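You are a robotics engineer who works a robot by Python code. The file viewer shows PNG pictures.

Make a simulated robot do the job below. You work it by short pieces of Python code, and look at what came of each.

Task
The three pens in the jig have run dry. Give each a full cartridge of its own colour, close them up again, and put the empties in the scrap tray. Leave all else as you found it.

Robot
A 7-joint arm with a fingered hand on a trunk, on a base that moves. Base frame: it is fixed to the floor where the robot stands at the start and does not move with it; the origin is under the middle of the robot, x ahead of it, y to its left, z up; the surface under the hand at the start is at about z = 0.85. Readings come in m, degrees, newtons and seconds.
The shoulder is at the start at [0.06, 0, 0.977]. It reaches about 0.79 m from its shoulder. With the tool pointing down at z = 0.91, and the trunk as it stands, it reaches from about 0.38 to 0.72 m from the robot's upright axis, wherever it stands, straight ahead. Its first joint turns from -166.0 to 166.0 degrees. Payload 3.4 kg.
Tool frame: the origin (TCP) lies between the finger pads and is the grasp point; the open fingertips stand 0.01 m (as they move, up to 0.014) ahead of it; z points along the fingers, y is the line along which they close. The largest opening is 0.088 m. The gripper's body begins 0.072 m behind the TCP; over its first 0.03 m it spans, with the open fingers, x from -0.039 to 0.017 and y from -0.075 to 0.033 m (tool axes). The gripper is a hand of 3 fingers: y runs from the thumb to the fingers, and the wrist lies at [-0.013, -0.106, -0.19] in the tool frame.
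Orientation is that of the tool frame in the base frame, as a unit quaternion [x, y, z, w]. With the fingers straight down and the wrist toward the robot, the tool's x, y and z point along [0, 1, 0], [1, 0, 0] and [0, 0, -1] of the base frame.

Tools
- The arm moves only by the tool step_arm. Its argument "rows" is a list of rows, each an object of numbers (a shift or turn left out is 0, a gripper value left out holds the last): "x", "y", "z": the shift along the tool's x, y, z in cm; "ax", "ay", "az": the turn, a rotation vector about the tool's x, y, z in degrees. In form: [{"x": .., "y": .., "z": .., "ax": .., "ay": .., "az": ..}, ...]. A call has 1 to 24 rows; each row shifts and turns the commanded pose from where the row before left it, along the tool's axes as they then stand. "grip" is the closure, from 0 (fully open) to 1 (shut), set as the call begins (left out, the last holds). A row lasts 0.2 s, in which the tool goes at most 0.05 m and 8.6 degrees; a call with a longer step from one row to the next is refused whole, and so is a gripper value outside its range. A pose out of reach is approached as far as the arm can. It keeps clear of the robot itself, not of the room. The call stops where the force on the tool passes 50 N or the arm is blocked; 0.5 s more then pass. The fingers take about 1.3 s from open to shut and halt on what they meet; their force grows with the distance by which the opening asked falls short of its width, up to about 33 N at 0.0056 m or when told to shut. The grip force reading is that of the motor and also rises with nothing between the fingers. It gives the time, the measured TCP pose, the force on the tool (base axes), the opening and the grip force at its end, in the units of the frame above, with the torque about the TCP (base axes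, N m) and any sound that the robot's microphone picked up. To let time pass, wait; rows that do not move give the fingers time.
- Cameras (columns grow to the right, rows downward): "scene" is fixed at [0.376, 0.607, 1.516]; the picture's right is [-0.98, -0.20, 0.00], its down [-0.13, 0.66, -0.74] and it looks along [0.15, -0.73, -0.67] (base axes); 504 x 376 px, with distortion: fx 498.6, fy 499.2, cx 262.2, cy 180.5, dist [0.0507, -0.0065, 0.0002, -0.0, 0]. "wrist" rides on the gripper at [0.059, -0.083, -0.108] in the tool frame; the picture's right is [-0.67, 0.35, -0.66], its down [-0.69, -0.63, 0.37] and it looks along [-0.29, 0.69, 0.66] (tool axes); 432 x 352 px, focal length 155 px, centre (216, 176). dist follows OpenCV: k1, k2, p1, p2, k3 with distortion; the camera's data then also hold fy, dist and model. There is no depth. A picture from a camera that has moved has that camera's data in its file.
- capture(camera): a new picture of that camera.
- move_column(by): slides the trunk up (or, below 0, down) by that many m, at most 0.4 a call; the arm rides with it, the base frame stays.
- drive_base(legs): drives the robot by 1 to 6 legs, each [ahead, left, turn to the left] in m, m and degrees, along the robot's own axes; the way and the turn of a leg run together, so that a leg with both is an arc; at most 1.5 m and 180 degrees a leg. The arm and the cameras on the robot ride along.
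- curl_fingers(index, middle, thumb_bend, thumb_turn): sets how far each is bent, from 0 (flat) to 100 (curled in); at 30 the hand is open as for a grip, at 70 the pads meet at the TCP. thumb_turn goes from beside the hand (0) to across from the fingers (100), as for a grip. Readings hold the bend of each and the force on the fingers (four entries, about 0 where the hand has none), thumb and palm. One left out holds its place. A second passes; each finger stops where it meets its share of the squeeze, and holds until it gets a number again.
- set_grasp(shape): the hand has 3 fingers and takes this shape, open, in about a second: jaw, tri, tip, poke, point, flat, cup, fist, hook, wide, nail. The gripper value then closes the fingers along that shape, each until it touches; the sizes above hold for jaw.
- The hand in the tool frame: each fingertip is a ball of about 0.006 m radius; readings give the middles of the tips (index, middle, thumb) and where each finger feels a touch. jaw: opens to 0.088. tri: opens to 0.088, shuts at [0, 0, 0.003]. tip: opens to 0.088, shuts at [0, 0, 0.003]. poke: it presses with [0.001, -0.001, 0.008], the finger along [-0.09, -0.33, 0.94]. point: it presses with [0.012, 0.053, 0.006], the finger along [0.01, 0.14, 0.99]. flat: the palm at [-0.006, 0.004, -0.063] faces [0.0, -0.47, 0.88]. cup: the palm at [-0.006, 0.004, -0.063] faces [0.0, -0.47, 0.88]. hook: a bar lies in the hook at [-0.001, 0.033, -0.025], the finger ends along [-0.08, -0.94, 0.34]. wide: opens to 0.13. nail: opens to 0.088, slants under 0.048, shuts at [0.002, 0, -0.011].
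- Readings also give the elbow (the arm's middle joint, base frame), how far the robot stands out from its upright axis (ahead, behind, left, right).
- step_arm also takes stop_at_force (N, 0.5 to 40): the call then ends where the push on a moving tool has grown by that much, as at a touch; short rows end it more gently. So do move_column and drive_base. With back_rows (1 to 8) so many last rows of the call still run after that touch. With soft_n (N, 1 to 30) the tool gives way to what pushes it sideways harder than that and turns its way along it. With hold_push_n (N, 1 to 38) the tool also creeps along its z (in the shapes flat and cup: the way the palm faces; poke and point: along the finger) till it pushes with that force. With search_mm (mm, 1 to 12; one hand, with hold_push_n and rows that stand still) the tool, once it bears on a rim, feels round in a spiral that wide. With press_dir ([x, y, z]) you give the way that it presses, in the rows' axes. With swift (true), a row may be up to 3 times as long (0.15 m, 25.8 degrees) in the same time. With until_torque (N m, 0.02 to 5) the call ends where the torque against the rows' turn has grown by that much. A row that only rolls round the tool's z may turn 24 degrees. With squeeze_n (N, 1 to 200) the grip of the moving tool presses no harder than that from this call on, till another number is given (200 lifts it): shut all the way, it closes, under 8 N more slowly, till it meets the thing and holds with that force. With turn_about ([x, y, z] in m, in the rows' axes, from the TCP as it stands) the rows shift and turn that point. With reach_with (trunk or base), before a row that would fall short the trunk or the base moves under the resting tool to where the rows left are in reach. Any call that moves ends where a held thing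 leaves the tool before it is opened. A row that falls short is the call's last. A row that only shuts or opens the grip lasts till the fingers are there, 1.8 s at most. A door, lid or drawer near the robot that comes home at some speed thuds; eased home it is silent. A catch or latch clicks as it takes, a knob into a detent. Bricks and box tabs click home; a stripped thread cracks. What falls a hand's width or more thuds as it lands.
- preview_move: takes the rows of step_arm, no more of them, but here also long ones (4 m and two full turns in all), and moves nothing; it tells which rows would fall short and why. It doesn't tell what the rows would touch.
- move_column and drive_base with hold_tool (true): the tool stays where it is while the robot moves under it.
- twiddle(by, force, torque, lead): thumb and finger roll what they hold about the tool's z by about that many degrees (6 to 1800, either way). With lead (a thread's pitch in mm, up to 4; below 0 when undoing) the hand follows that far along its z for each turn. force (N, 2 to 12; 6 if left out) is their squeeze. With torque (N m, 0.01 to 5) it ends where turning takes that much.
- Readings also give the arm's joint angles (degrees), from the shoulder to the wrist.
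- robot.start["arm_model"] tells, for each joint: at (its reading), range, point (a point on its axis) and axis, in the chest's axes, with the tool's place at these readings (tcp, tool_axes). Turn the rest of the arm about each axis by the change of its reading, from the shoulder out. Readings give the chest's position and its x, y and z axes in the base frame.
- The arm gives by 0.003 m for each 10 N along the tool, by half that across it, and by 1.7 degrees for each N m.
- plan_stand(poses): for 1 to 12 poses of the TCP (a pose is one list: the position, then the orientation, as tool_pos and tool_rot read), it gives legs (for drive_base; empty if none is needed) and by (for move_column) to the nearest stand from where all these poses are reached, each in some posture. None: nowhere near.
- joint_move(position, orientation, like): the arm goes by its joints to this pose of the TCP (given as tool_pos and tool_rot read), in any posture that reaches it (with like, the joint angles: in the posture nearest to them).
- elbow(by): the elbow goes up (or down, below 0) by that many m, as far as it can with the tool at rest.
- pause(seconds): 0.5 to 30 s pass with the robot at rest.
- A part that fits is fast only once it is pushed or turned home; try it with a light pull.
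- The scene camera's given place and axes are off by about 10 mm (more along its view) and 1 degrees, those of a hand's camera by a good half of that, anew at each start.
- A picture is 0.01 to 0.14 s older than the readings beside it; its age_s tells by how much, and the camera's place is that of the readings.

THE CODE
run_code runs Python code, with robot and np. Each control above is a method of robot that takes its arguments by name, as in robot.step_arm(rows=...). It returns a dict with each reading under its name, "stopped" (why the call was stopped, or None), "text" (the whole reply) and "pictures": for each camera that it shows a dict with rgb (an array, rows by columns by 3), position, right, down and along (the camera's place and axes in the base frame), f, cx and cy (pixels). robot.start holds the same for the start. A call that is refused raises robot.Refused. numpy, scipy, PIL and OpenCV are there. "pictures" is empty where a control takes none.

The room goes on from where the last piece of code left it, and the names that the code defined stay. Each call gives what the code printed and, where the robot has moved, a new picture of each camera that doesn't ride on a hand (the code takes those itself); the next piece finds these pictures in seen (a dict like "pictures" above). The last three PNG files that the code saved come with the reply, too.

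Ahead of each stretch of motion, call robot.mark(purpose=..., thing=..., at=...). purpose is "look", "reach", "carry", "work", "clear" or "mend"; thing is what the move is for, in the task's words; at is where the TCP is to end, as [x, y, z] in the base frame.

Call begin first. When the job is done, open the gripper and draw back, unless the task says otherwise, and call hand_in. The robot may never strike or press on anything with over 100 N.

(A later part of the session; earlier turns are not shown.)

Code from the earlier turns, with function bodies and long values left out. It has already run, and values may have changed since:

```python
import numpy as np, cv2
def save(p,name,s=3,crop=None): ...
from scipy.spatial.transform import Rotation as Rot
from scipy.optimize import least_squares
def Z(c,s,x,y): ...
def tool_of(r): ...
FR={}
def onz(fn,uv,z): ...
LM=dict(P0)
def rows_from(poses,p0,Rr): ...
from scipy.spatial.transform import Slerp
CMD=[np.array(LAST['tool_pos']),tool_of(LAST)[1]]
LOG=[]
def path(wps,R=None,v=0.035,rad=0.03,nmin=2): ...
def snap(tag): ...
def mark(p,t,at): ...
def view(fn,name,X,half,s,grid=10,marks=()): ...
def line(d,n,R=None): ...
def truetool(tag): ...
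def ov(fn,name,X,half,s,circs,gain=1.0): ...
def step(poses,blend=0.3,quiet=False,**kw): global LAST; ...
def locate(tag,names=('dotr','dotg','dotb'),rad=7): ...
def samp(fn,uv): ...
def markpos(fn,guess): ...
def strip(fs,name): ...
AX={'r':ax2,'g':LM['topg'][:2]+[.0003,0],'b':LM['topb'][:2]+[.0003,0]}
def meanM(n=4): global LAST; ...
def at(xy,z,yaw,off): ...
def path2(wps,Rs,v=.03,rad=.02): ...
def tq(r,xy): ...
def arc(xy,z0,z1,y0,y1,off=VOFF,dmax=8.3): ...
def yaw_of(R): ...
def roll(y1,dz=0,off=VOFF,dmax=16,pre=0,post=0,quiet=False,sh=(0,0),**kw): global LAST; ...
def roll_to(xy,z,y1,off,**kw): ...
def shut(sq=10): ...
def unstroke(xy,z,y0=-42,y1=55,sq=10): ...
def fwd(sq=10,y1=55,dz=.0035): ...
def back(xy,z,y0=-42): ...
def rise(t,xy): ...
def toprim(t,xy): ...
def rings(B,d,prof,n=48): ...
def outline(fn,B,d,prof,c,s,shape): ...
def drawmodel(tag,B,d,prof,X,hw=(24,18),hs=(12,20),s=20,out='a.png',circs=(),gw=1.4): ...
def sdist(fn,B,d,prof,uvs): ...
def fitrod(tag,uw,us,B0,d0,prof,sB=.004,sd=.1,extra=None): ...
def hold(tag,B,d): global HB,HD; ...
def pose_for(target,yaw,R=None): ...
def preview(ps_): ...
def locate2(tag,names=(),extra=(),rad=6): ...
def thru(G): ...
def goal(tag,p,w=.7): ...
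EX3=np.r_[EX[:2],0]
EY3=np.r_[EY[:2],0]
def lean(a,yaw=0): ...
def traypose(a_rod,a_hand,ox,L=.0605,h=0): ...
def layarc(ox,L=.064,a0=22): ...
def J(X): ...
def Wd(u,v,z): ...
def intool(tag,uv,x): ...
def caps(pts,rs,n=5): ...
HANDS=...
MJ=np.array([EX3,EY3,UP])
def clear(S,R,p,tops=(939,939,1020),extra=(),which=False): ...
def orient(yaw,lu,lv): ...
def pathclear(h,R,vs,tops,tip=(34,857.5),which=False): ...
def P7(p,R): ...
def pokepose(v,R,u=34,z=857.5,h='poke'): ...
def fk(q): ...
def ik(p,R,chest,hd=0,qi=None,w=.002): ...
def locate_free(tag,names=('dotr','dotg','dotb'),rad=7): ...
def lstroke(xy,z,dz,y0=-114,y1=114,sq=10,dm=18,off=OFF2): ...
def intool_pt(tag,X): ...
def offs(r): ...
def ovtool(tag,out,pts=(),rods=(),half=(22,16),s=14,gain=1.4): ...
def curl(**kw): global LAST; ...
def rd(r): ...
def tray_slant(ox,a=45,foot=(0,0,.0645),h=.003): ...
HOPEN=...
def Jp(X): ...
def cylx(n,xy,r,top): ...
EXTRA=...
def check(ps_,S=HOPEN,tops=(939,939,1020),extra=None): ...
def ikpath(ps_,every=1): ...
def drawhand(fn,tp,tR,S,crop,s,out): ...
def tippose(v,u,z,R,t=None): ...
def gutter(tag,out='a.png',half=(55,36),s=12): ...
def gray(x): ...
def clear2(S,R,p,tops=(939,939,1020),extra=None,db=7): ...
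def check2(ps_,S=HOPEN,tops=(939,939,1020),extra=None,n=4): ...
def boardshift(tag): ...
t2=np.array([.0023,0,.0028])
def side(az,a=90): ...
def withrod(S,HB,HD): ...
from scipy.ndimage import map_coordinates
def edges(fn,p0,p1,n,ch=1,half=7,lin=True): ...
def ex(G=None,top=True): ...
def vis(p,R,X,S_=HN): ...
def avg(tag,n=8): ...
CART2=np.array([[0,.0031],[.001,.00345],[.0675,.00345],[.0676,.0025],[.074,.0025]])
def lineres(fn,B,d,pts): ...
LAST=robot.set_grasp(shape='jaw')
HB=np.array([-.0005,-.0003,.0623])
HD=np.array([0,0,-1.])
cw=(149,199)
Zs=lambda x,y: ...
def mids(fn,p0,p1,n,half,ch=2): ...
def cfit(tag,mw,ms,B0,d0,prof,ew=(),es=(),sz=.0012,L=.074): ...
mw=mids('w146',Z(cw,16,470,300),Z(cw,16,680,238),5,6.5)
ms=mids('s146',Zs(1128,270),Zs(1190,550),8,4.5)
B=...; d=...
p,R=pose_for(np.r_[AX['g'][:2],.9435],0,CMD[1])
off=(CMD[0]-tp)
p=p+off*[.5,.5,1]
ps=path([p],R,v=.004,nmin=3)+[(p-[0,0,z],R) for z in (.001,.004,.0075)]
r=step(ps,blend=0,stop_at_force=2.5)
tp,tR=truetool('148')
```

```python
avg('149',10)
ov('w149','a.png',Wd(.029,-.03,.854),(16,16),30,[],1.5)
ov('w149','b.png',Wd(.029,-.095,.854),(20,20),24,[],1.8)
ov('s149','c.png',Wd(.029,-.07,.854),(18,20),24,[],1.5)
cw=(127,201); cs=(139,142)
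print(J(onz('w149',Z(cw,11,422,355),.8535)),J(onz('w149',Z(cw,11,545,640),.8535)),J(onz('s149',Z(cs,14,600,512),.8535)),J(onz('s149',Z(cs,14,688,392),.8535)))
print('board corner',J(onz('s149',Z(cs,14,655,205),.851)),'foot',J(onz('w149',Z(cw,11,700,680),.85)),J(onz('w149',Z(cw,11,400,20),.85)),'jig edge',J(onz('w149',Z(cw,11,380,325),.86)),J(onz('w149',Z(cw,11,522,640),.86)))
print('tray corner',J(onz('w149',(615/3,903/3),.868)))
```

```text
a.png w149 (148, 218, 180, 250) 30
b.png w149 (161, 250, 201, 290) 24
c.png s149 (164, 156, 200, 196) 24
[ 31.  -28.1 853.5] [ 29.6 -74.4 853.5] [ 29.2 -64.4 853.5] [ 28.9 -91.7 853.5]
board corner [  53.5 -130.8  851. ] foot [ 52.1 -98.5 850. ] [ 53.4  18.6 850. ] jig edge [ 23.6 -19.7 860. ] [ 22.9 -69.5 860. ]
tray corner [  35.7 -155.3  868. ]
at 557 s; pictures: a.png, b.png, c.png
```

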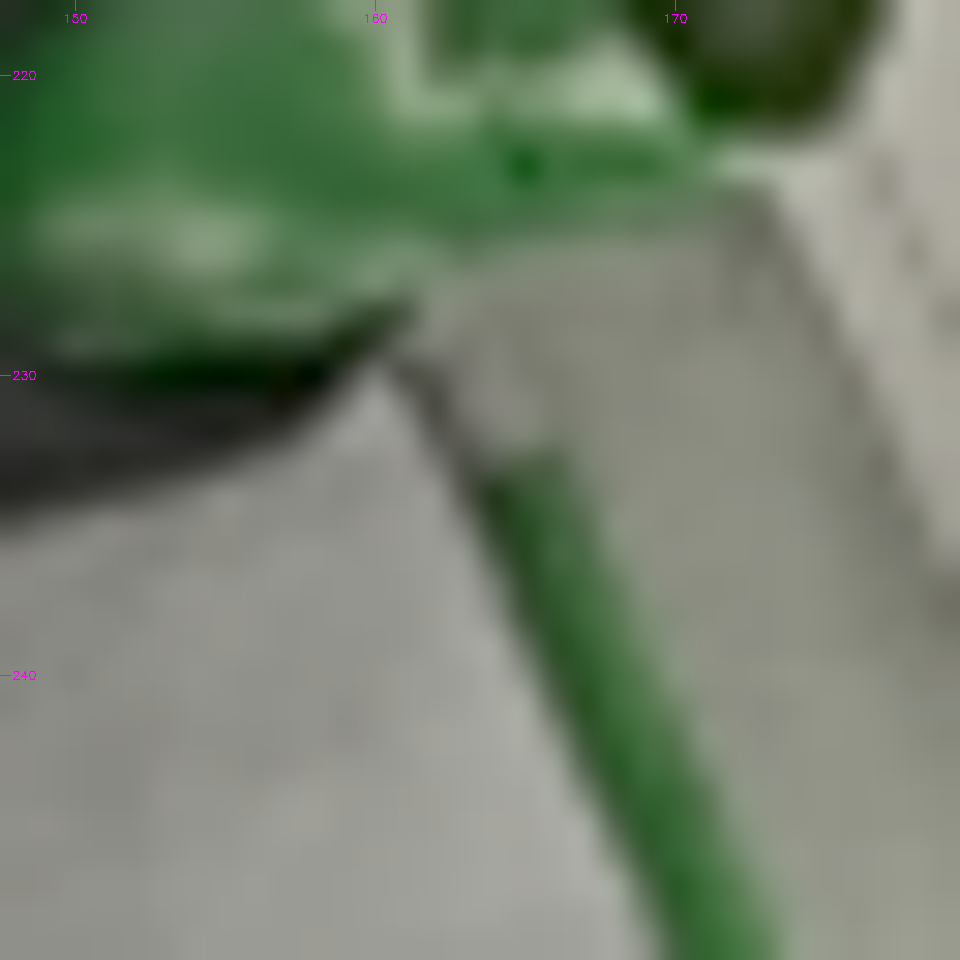

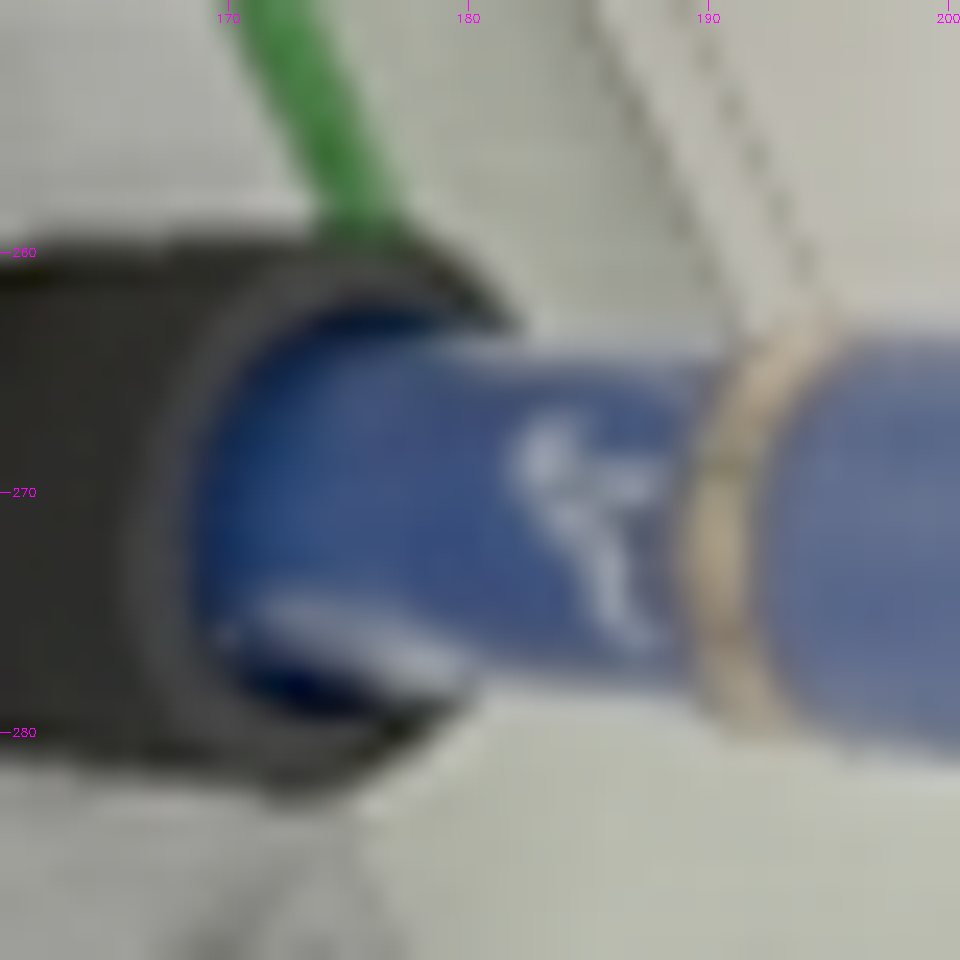

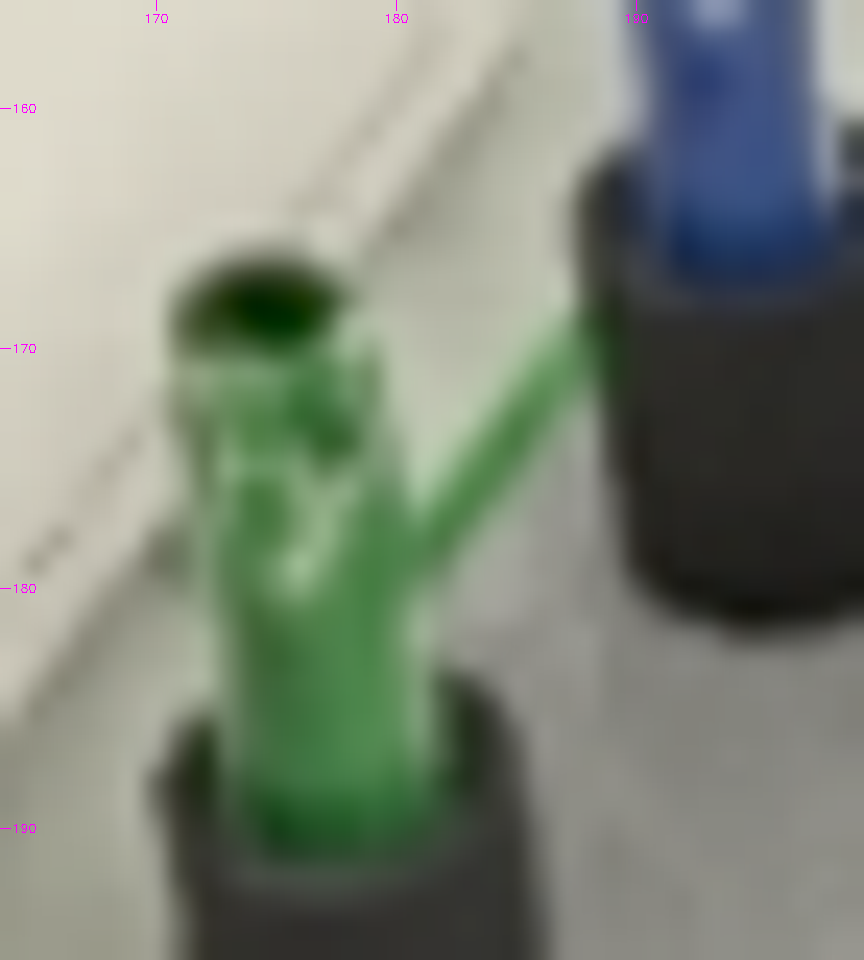

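```python
EXTRA=[e for e in EXTRA if e[0]!='cg']+[('hg',*J(LM['cg'])[:2],8,882),('hr',*J(LM['cr'])[:2],8,882),('hb',*J(LM['cb'])[:2],8,882)]+[(k,*J(LM[k])[:2],7,870) for k in('sr1','sr2','sr3','sp3')]
def clear2(S,R,p,tops=(958,939,1020),extra=None,db=9.5):
    X=S[:,:3]@(MJ@R).T+p; r=S[:,3]; D={}
    D['board']=np.maximum(((41.3+db+.557*(X[:,2]-850))-X[:,0])*.874,np.maximum(-131-X[:,1],X[:,1]-291))-r
    D['table']=X[:,2]-850-r
    def boxd(c,h,top): return np.linalg.norm(np.c_[np.maximum(np.abs(X[:,0]-c[0])-h[0],0),np.maximum(np.abs(X[:,1]-c[1])-h[1],0),np.maximum(X[:,2]-top,0)],axis=1)-r
    D['jig']=boxd((-6,0),(30,96.5),860); D['tab']=boxd((1,0),(12,119),854); D['tray']=boxd((-10,-207),(46,53),868); D['plate']=boxd((-153,-40),(75,247),857)
    cyl=[('sock%d'%i,0,v,13.5,896) for i,v in enumerate((70,0,-70))]+[('pen%d'%i,0,v,9.5 if t_>1010 else 7.7,t_) for i,(v,t_) in enumerate(zip((70,0,-70),tops))]+list(EXTRA if extra is None else extra)
    for n,u,v,rr,t_ in cyl: D[n]=np.hypot(np.maximum(np.hypot(X[:,0]-u,X[:,1]-v)-rr,0),np.maximum(X[:,2]-t_,0))-r
    return {k:(round(float(v.min()),1),np.round(S[v.argmin(),:3]).astype(int).tolist()) for k,v in D.items()}
TOPS=[958,939,1020]
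def check2(ps_,S=HOPEN,tops=None,extra=None,n=4,skip=()):
    c=[clear2(S,R,Jp(p),TOPS if tops is None else tops,extra) for p,R in ps_]; o=[]
    for k in c[0]:
        if k in skip: continue
        i=int(np.argmin([x[k][0] for x in c])); o.append((c[i][k][0],k,c[i][k][1],i))
    print(sorted(o)[:n]); return sorted(o)[0][0]
SP_=HANDS['poke'][0]; SP2=SP_[SP_[:,2]<-8]
ch=np.array(LAST['chest position'])
for yaw in (-55,-70,-85):
  for lu in (8,13,18):
    R=orient(yaw,lu,0); ps=[tippose(v,32,857.3,R,t2) for v in range(-110,131,10)]
    q,e=ik(*ps[-1],ch,qi=[0,50,10,60,-50,90,100],w=.01); q0,e0=ik(*ps[0],ch,qi=[20,30,10,80,-50,70,100],w=.01)
    print(yaw,lu,'ik',np.round(q[3]),round(e,1),np.round(q0),round(e0,1),end=' '); check2(ps,SP2,n=3,skip=('table',))
```

```text
-55 8 ik 60.0 0.0 [ 13.  34.   6.  84. -42.  55.  76.] 0.0 [(-9.1, 'pen2', [-13, -30, -100], 2), (-6.0, 'pen0', [-13, -30, -100], 16), (2.0, 'sock0', [9, -32, -35], 15)]
-55 13 ik 32.0 0.0 [ 23.  81.  -2.  59. -68.  64. 133.] 0.0 [(-8.0, 'pen2', [-43, -52, -116], 2), (1.3, 'pen0', [-6, -75, -98], 12), (5.5, 'sock0', [9, -32, -35], 15)]
-55 18 ik 50.0 76.0 [ 27. 118. -22.  48. -79.  55. 172.] 38.8 [(-8.0, 'pen2', [-32, -71, -102], 0), (2.6, 'board', [10, 26, -67], 0), (5.8, 'pen0', [-6, -75, -98], 12)]
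-70 8 ik 2.0 9.9 [164.  42.  55.  46.   6.  63. 172.] 42.3 [(-8.0, 'pen2', [-42, -53, -140], 0), (-2.0, 'pen0', [-20, -75, -98], 11), (7.4, 'sock0', [-8, 8, -17], 19)]
-70 13 ik 2.0 19.1 [  32.  -16.  -51.   12.  -85.  115. -103.] 0.0 [(-8.0, 'pen2', [-43, -52, -116], 0), (0.7, 'pen0', [-20, -75, -98], 12), (8.3, 'jig', [2, 6, -9], 2)]
-70 18 ik 2.0 67.0 [  35.   24.  -64.    2. -119.  115.  -24.] 38.1 [(-8.0, 'pen2', [-40, -62, -108], 0), (-1.1, 'board', [62, -95, -122], 0), (7.4, 'pen0', [-20, -75, -98], 12)]
-85 8 ik 2.0 81.4 [164. -42.  23.   2. -65. 111.  19.] 53.0 [(-8.0, 'pen2', [-40, -42, -124], 0), (-4.8, 'board', [62, -95, -122], 0), (0.6, 'pen0', [-32, -71, -102], 11)]
-85 13 ik 2.0 88.8 [ 154.   -5.   -4.    2. -102.  103.  118.] 58.0 [(-16.6, 'board', [62, -95, -122], 0), (-4.5, 'pen2', [-43, -52, -116], 0), (5.7, 'pen0', [-32, -71, -102], 11)]
-85 18 ik 147.0 172.3 [ -69.  -39.  -73.  147. -163.   51.   78.] 141.1 [(-28.2, 'board', [62, -95, -122], 0), (5.4, 'pen2', [-43, -52, -116], 0), (7.9, 'jig', [2, 6, -9], 2)]
at 557 s; pictures: none, as the robot has not moved
```

```python
def mingap(ps_,S,skip=('table',)):
    c=[clear2(S,R,Jp(p),TOPS) for p,R in ps_]; return min((x[k][0],k) for x in c for k in x if k not in skip)
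res=[]
for yaw in (-50,-58,-66,-74):
  for lu in (8,12,16,20):
    for lv in (0,-8,-16):
        R=orient(yaw,lu,lv); g=mingap([tippose(v,32.5,863,R,t2) for v in range(-40,101,10)],SP2); g2=mingap([tippose(v,32.5,857.3,R,t2) for v in range(-40,101,10)],SP2)
        vb=next(v for v in range(-30,-140,-2) if clear2(SP2,R,Jp(tippose(v,32.5,863,R,t2)[0]),TOPS)['pen2'][0]<5 or v<-130)
        W=[np.linalg.norm(tippose(v,32.5,863,R,t2)[0]+R@[-.013,-.106,-.19]-np.array([.1705,.030,.974])) for v in (10,100,170)]
        res.append((g[0],g[1],g2,yaw,lu,lv,vb,np.round(W,3).tolist()))
for x in sorted(res,reverse=True)[:14]: print(x)
for q in LOG:
    if 503<q['clock']<506: p_,R_=tool_of(q); print(np.linalg.norm(p_+R_@[-.013,-.106,-.19]-np.array([.1705,.030,.974])),q['joint angles'][3])
```

```text
(9.7, 'board', (6.9, 'board'), -66, 16, -8, -56, [0.53, 0.555, 0.584])
(8.8, 'pen0', (3.3, 'pen0'), -66, 16, 0, -74, [0.533, 0.563, 0.594])
(8.6, 'sock0', (7.8, 'jig'), -74, 12, -8, -60, [0.53, 0.556, 0.585])
(8.4, 'board', (4.1, 'pen0'), -58, 16, 0, -64, [0.52, 0.549, 0.58])
(7.7, 'pen0', (5.2, 'pen0'), -66, 12, -8, -52, [0.516, 0.542, 0.571])
(7.2, 'board', (4.4, 'board'), -58, 16, -8, -46, [0.517, 0.542, 0.57])
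(7.0, 'board', (4.2, 'board'), -74, 16, -16, -48, [0.541, 0.562, 0.587])
(6.3, 'pen0', (0.9, 'pen0'), -66, 12, 0, -70, [0.52, 0.55, 0.582])
(6.1, 'board', (3.4, 'board'), -50, 16, 0, -56, [0.509, 0.536, 0.567])
(5.8, 'pen0', (0.9, 'pen0'), -74, 12, 0, -78, [0.533, 0.564, 0.596])
(5.4, 'pen0', (2.6, 'pen0'), -58, 12, -8, -44, [0.503, 0.528, 0.557])
(5.1, 'pen2', (5.1, 'pen2'), -74, 12, -16, -42, [0.527, 0.548, 0.574])
(4.8, 'board', (2.0, 'board'), -66, 20, -8, -66, [0.544, 0.568, 0.596])
(4.4, 'pen0', (0.2, 'pen0'), -58, 12, 0, -62, [0.507, 0.536, 0.568])
0.5696111737831836 29.9
0.5751813708314116 16.2
at 557 s; pictures: none, as the robot has not moved
```

```python
Rq=orient(-68,14,-7); CMD[0],CMD[1]=tool_of(LAST)
pE=tippose(-52,32.3,870,Rq,t2)[0]
sl=Slerp([0,1],Rot.from_matrix([CMD[1],Rq]))
best=None
w=[Wd(.030,-.012,.985),tippose(-35,47,925,Rq,t2)[0],pE]
ps=path2(w,[sl(.6).as_matrix(),Rq,Rq],v=.012,rad=.02); print(len(ps),max(np.linalg.norm([q['ax'],q['ay'],q['az']]) for q in rows_from(ps,*CMD)))
g=check2(ps,SP_,n=5); preview(ps)
print([mingap([x],SP_) for x in ps])
```

```text
24 11.274273759458662
[(7.3, 'jig', [2, 2, 2], 23), (8.9, 'pen2', [-40, -42, -124], 23), (10.4, 'sock2', [-8, 8, -17], 23), (14.2, 'table', [2, 2, 2], 23), (16.6, 'board', [10, 26, -67], 23)]
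every row is in reach
fingertips at the last pose, as now bent (base frame): [[0.674, -0.072, 0.868], [0.661, -0.075, 0.872], [0.667, -0.063, 0.872]]
[(47.0, 'pen2'), (45.8, 'pen2'), (44.6, 'pen2'), (43.5, 'pen2'), (42.6, 'pen2'), (41.6, 'pen2'), (40.5, 'pen2'), (39.3, 'pen1'), (37.3, 'pen1'), (35.7, 'pen1'), (35.8, 'pen1'), (34.7, 'pen2'), (33.5, 'pen2'), (31.6, 'pen2'), (29.9, 'board'), (27.1, 'board'), (25.1, 'board'), (22.7, 'pen2'), (17.9, 'pen2'), (14.6, 'pen2'), (12.5, 'pen2'), (10.9, 'pen2'), (9.3, 'jig'), (7.3, 'jig')]
at 557 s; pictures: scene
```

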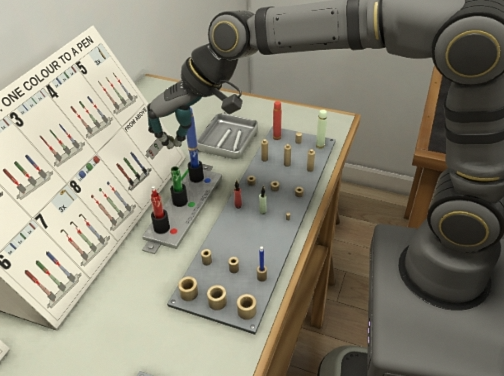

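```python
ps=path2(w,[sl(.36).as_matrix(),sl(.86).as_matrix(),Rq],v=.012,rad=.02); mx=max(np.linalg.norm([q['ax'],q['ay'],q['az']]) for q in rows_from(ps,*CMD)); print(len(ps),mx)
g=check2(ps,SP_,n=5)
if g>6 and mx<8.5:
    mark('mend','fallen green cartridge',pE)
    LAST=robot.set_grasp(shape='poke'); LOG.append(LAST); rd(LAST)
    r=step(ps,blend=0); rd(r); print('reach' in r['text'],r['joint angles'])
    print(J(np.array(r['tool_pos'])+tool_of(r)[1]@np.array(r['fingertips'][0])))
    snap('150'); gutter('150','a.png',half=(45,34),s=14); view('s150','b.png',Wd(.03,-.05,.86),(30,30),16)
```

```text
22 7.45688222172845
[(7.3, 'jig', [2, 2, 2], 21), (8.9, 'pen2', [-40, -42, -124], 21), (10.4, 'sock2', [-8, 8, -17], 21), (14.2, 'table', [2, 2, 2], 21), (16.6, 'board', [10, 26, -67], 21)]
t 558.2 bend [70.0, 90.0, 100.0, 92.0] ff [0.1, 0.0, 0.0, 0.1, 0.1, 0.1] F [-0.7, 0.6, -0.3] tips [[1.2, 2.8, 3.1], [-8.0, -3.5, -34.7], [9.8, 2.7, -32.2]] touch [] None 
t 563.0 pos [ 0.6697 -0.07    0.8743] cmd [ 0.6685 -0.0713  0.8731] rot [  0.5  16.4 -67.3] F [1.3, 0.6, 0.3] M [-0.04, 0.01, 0.0] gap 0.0002 gf 0.2 ff [0.0, 0.0, 0.1, 0.0, 0.1, 0.0] stopped None {}
t 563.0 bend [71.0, 93.0, 100.0, 100.0] ff [0.0, 0.0, 0.1, 0.0, 0.1, 0.0] F [1.3, 0.6, 0.3] tips [[1.6, 0.6, 2.8], [-8.3, -2.7, -39.9], [5.4, -3.0, -33.5]] touch [] None 
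False [-6.1, 43.6, -16.4, 65.1, -16.7, 73.6, 72.8]
[ 32.8 -51.4 871.2]
a.png w150 (157, 176, 247, 244) 14
b.png s150 (147, 150, 207, 210) 16
at 563 s; pictures: scene, a.png, b.png
```

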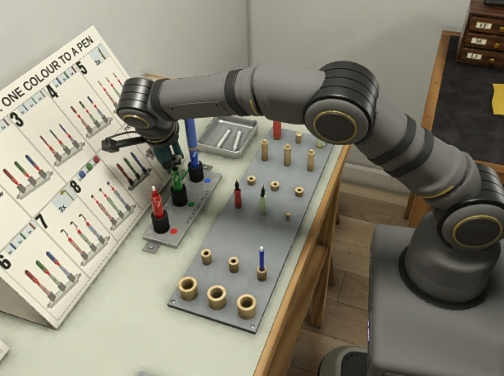

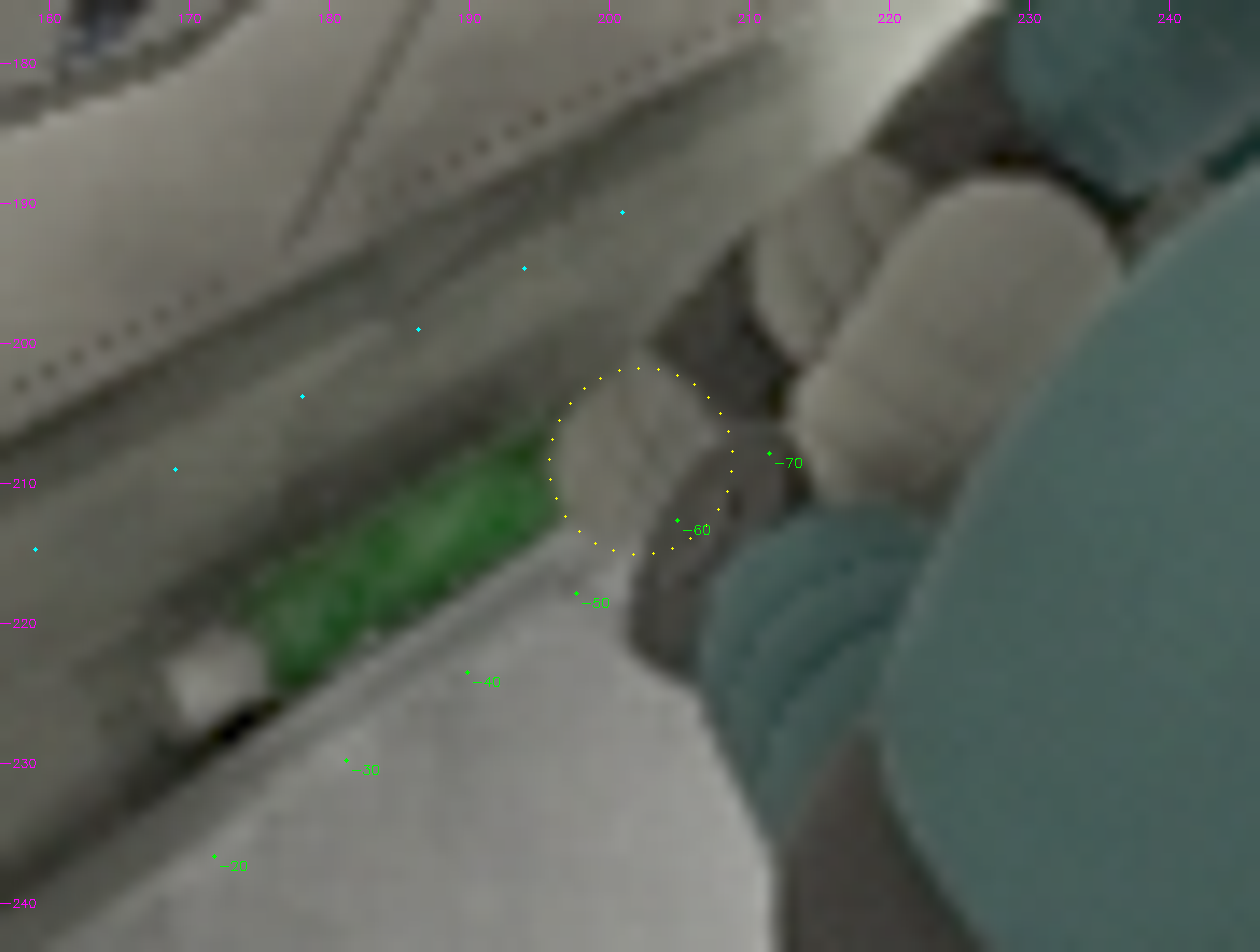

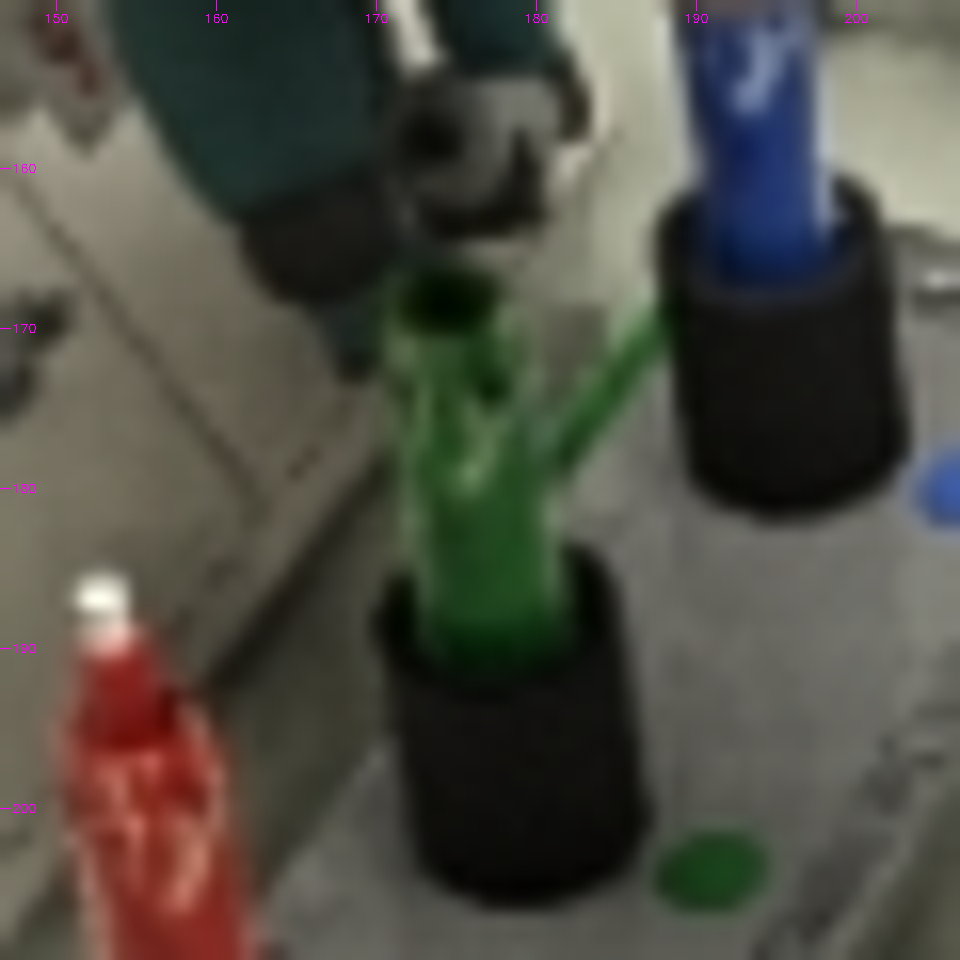

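```python
cw=(157,176)
print('shoulder',J(onz('w150',Z(cw,14,270,650),.8535)),'mid',J(onz('w150',Z(cw,14,520,485),.8535)),'jig top edge',J(onz('w150',Z(cw,14,200,835),.860)),J(onz('w150',Z(cw,14,550,590),.860)),'jig foot',J(onz('w150',Z(cw,14,30,880),.85)))
ps=[(CMD[0]-[0,0,z]-EX3*.0005,CMD[1]) for z in (.002,.004,.0055,.007,.0085,.010)]
mark('mend','fallen green cartridge',ps[-2][0])
r=step(ps,stop_at_force=2.5,blend=0); rd(r)
print(J(np.array(r['tool_pos'])+tool_of(r)[1]@np.array(r['fingertips'][0])))
if r['touch']: n_=tool_of(r)[1]@(np.array(r['touch'][0])-r['fingertips'][0]); print('normal',np.round(np.array([n_@EX3,n_@EY3,n_[2]])*1000,1))
snap('151'); gutter('151','a.png',half=(45,34),s=14)
```

```text
shoulder [ 29.3 -30.9 853.5] mid [ 29.2 -52.8 853.5] jig top edge [ 24.4 -19.7 860. ] [ 24.1 -48.1 860. ] jig foot [ 24.1 -12.9 850. ]
t 565.1 pos [ 0.6688 -0.0703  0.8644] cmd [ 0.668  -0.0712  0.8644] rot [  0.5  16.4 -67.3] F [0.5, 0.0, 2.1] M [-0.01, 0.0, 0.0] gap 0.0002 gf 0.0 ff [1.8, 0.0, 0.0, 0.0, 0.0, 0.1] stopped stopped in row 6: the force on the tool changed by as much as was asked; the commanded pose now lies on the row's line, as far along as the tool got {}
t 565.1 bend [71.0, 93.0, 100.0, 100.0] ff [1.8, 0.0, 0.0, 0.0, 0.0, 0.1] F [0.5, 0.0, 2.1] tips [[2.7, -1.0, 2.1], [-8.3, -2.7, -39.9], [5.4, -3.0, -33.5]] touch [[0.1, 1.4, 7.8], None, None] stopped in row 6: the force on the tool changed by as much as was asked; the commanded pose now lies on the row's line, as far along as the tool got 
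[ 32.6 -50.  862.1]
normal [-2.9 -2.5 -5.5]
a.png w151 (157, 177, 247, 245) 14
at 565 s; pictures: scene, a.png
```

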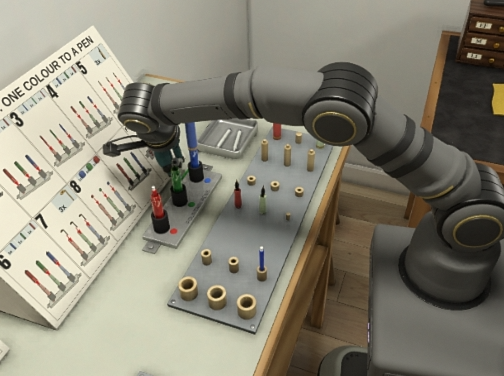

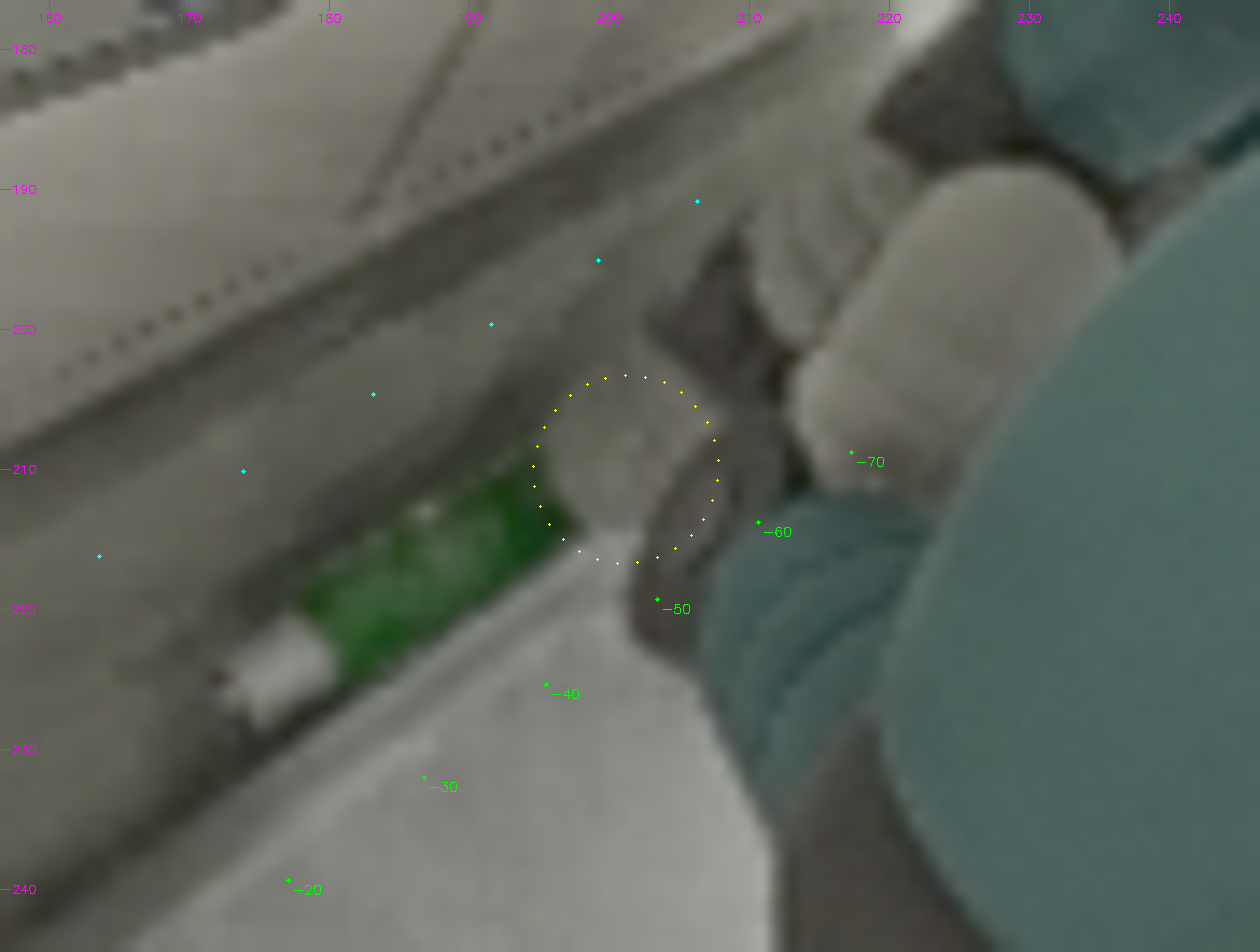

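```python
def drag(dv,du=0,n=None,f=2.5):
    n=n or int(np.ceil(abs(dv)/.005)); ps=line(EY3*dv+EX3*du,n); mark('mend','fallen green cartridge',ps[-1][0]); tgt=ps[-1][0]
    r=step(ps,hold_push_n=f,press_dir=[float(x) for x in CMD[1].T@np.array([0,0,-1.])]); rd(r); CMD[0][:2]=tgt[:2]
    print(J(np.array(r['tool_pos'])+tool_of(r)[1]@np.array(r['fingertips'][0])),'reach' in r['text'],r['text'].split('\n')[-1][:200]); return r
r=drag(.025)
snap('152'); gutter('152','a.png',half=(45,34),s=14); view('s152','b.png',Wd(.03,-.05,.86),(30,30),16)
```

```text
t 566.8 pos [ 0.6722 -0.0453  0.8656] cmd [ 0.6722 -0.0453  0.8656] rot [  0.4  16.5 -67.5] F [-0.3, -0.2, 0.5] M [-0.01, -0.01, -0.02] gap 0.0002 gf 0.1 ff [0.1, 0.0, 0.0, 0.1, 0.0, 0.0] stopped None {}
t 566.8 bend [72.0, 93.0, 100.0, 100.0] ff [0.1, 0.0, 0.0, 0.1, 0.0, 0.0] F [-0.3, -0.2, 0.5] tips [[1.8, 1.1, 2.4], [-8.3, -2.7, -39.9], [5.4, -3.0, -33.5]] touch [] None 
[ 31.7 -27.  862.7] False chest axes: [[1.0, 0.0001, -0.0001], [-0.0001, 1.0, -0.0006], [0.0001, 0.0006, 1.0]]
a.png w152 (157, 177, 247, 245) 14
b.png s152 (147, 150, 207, 210) 16
at 567 s; pictures: scene, a.png, b.png
```

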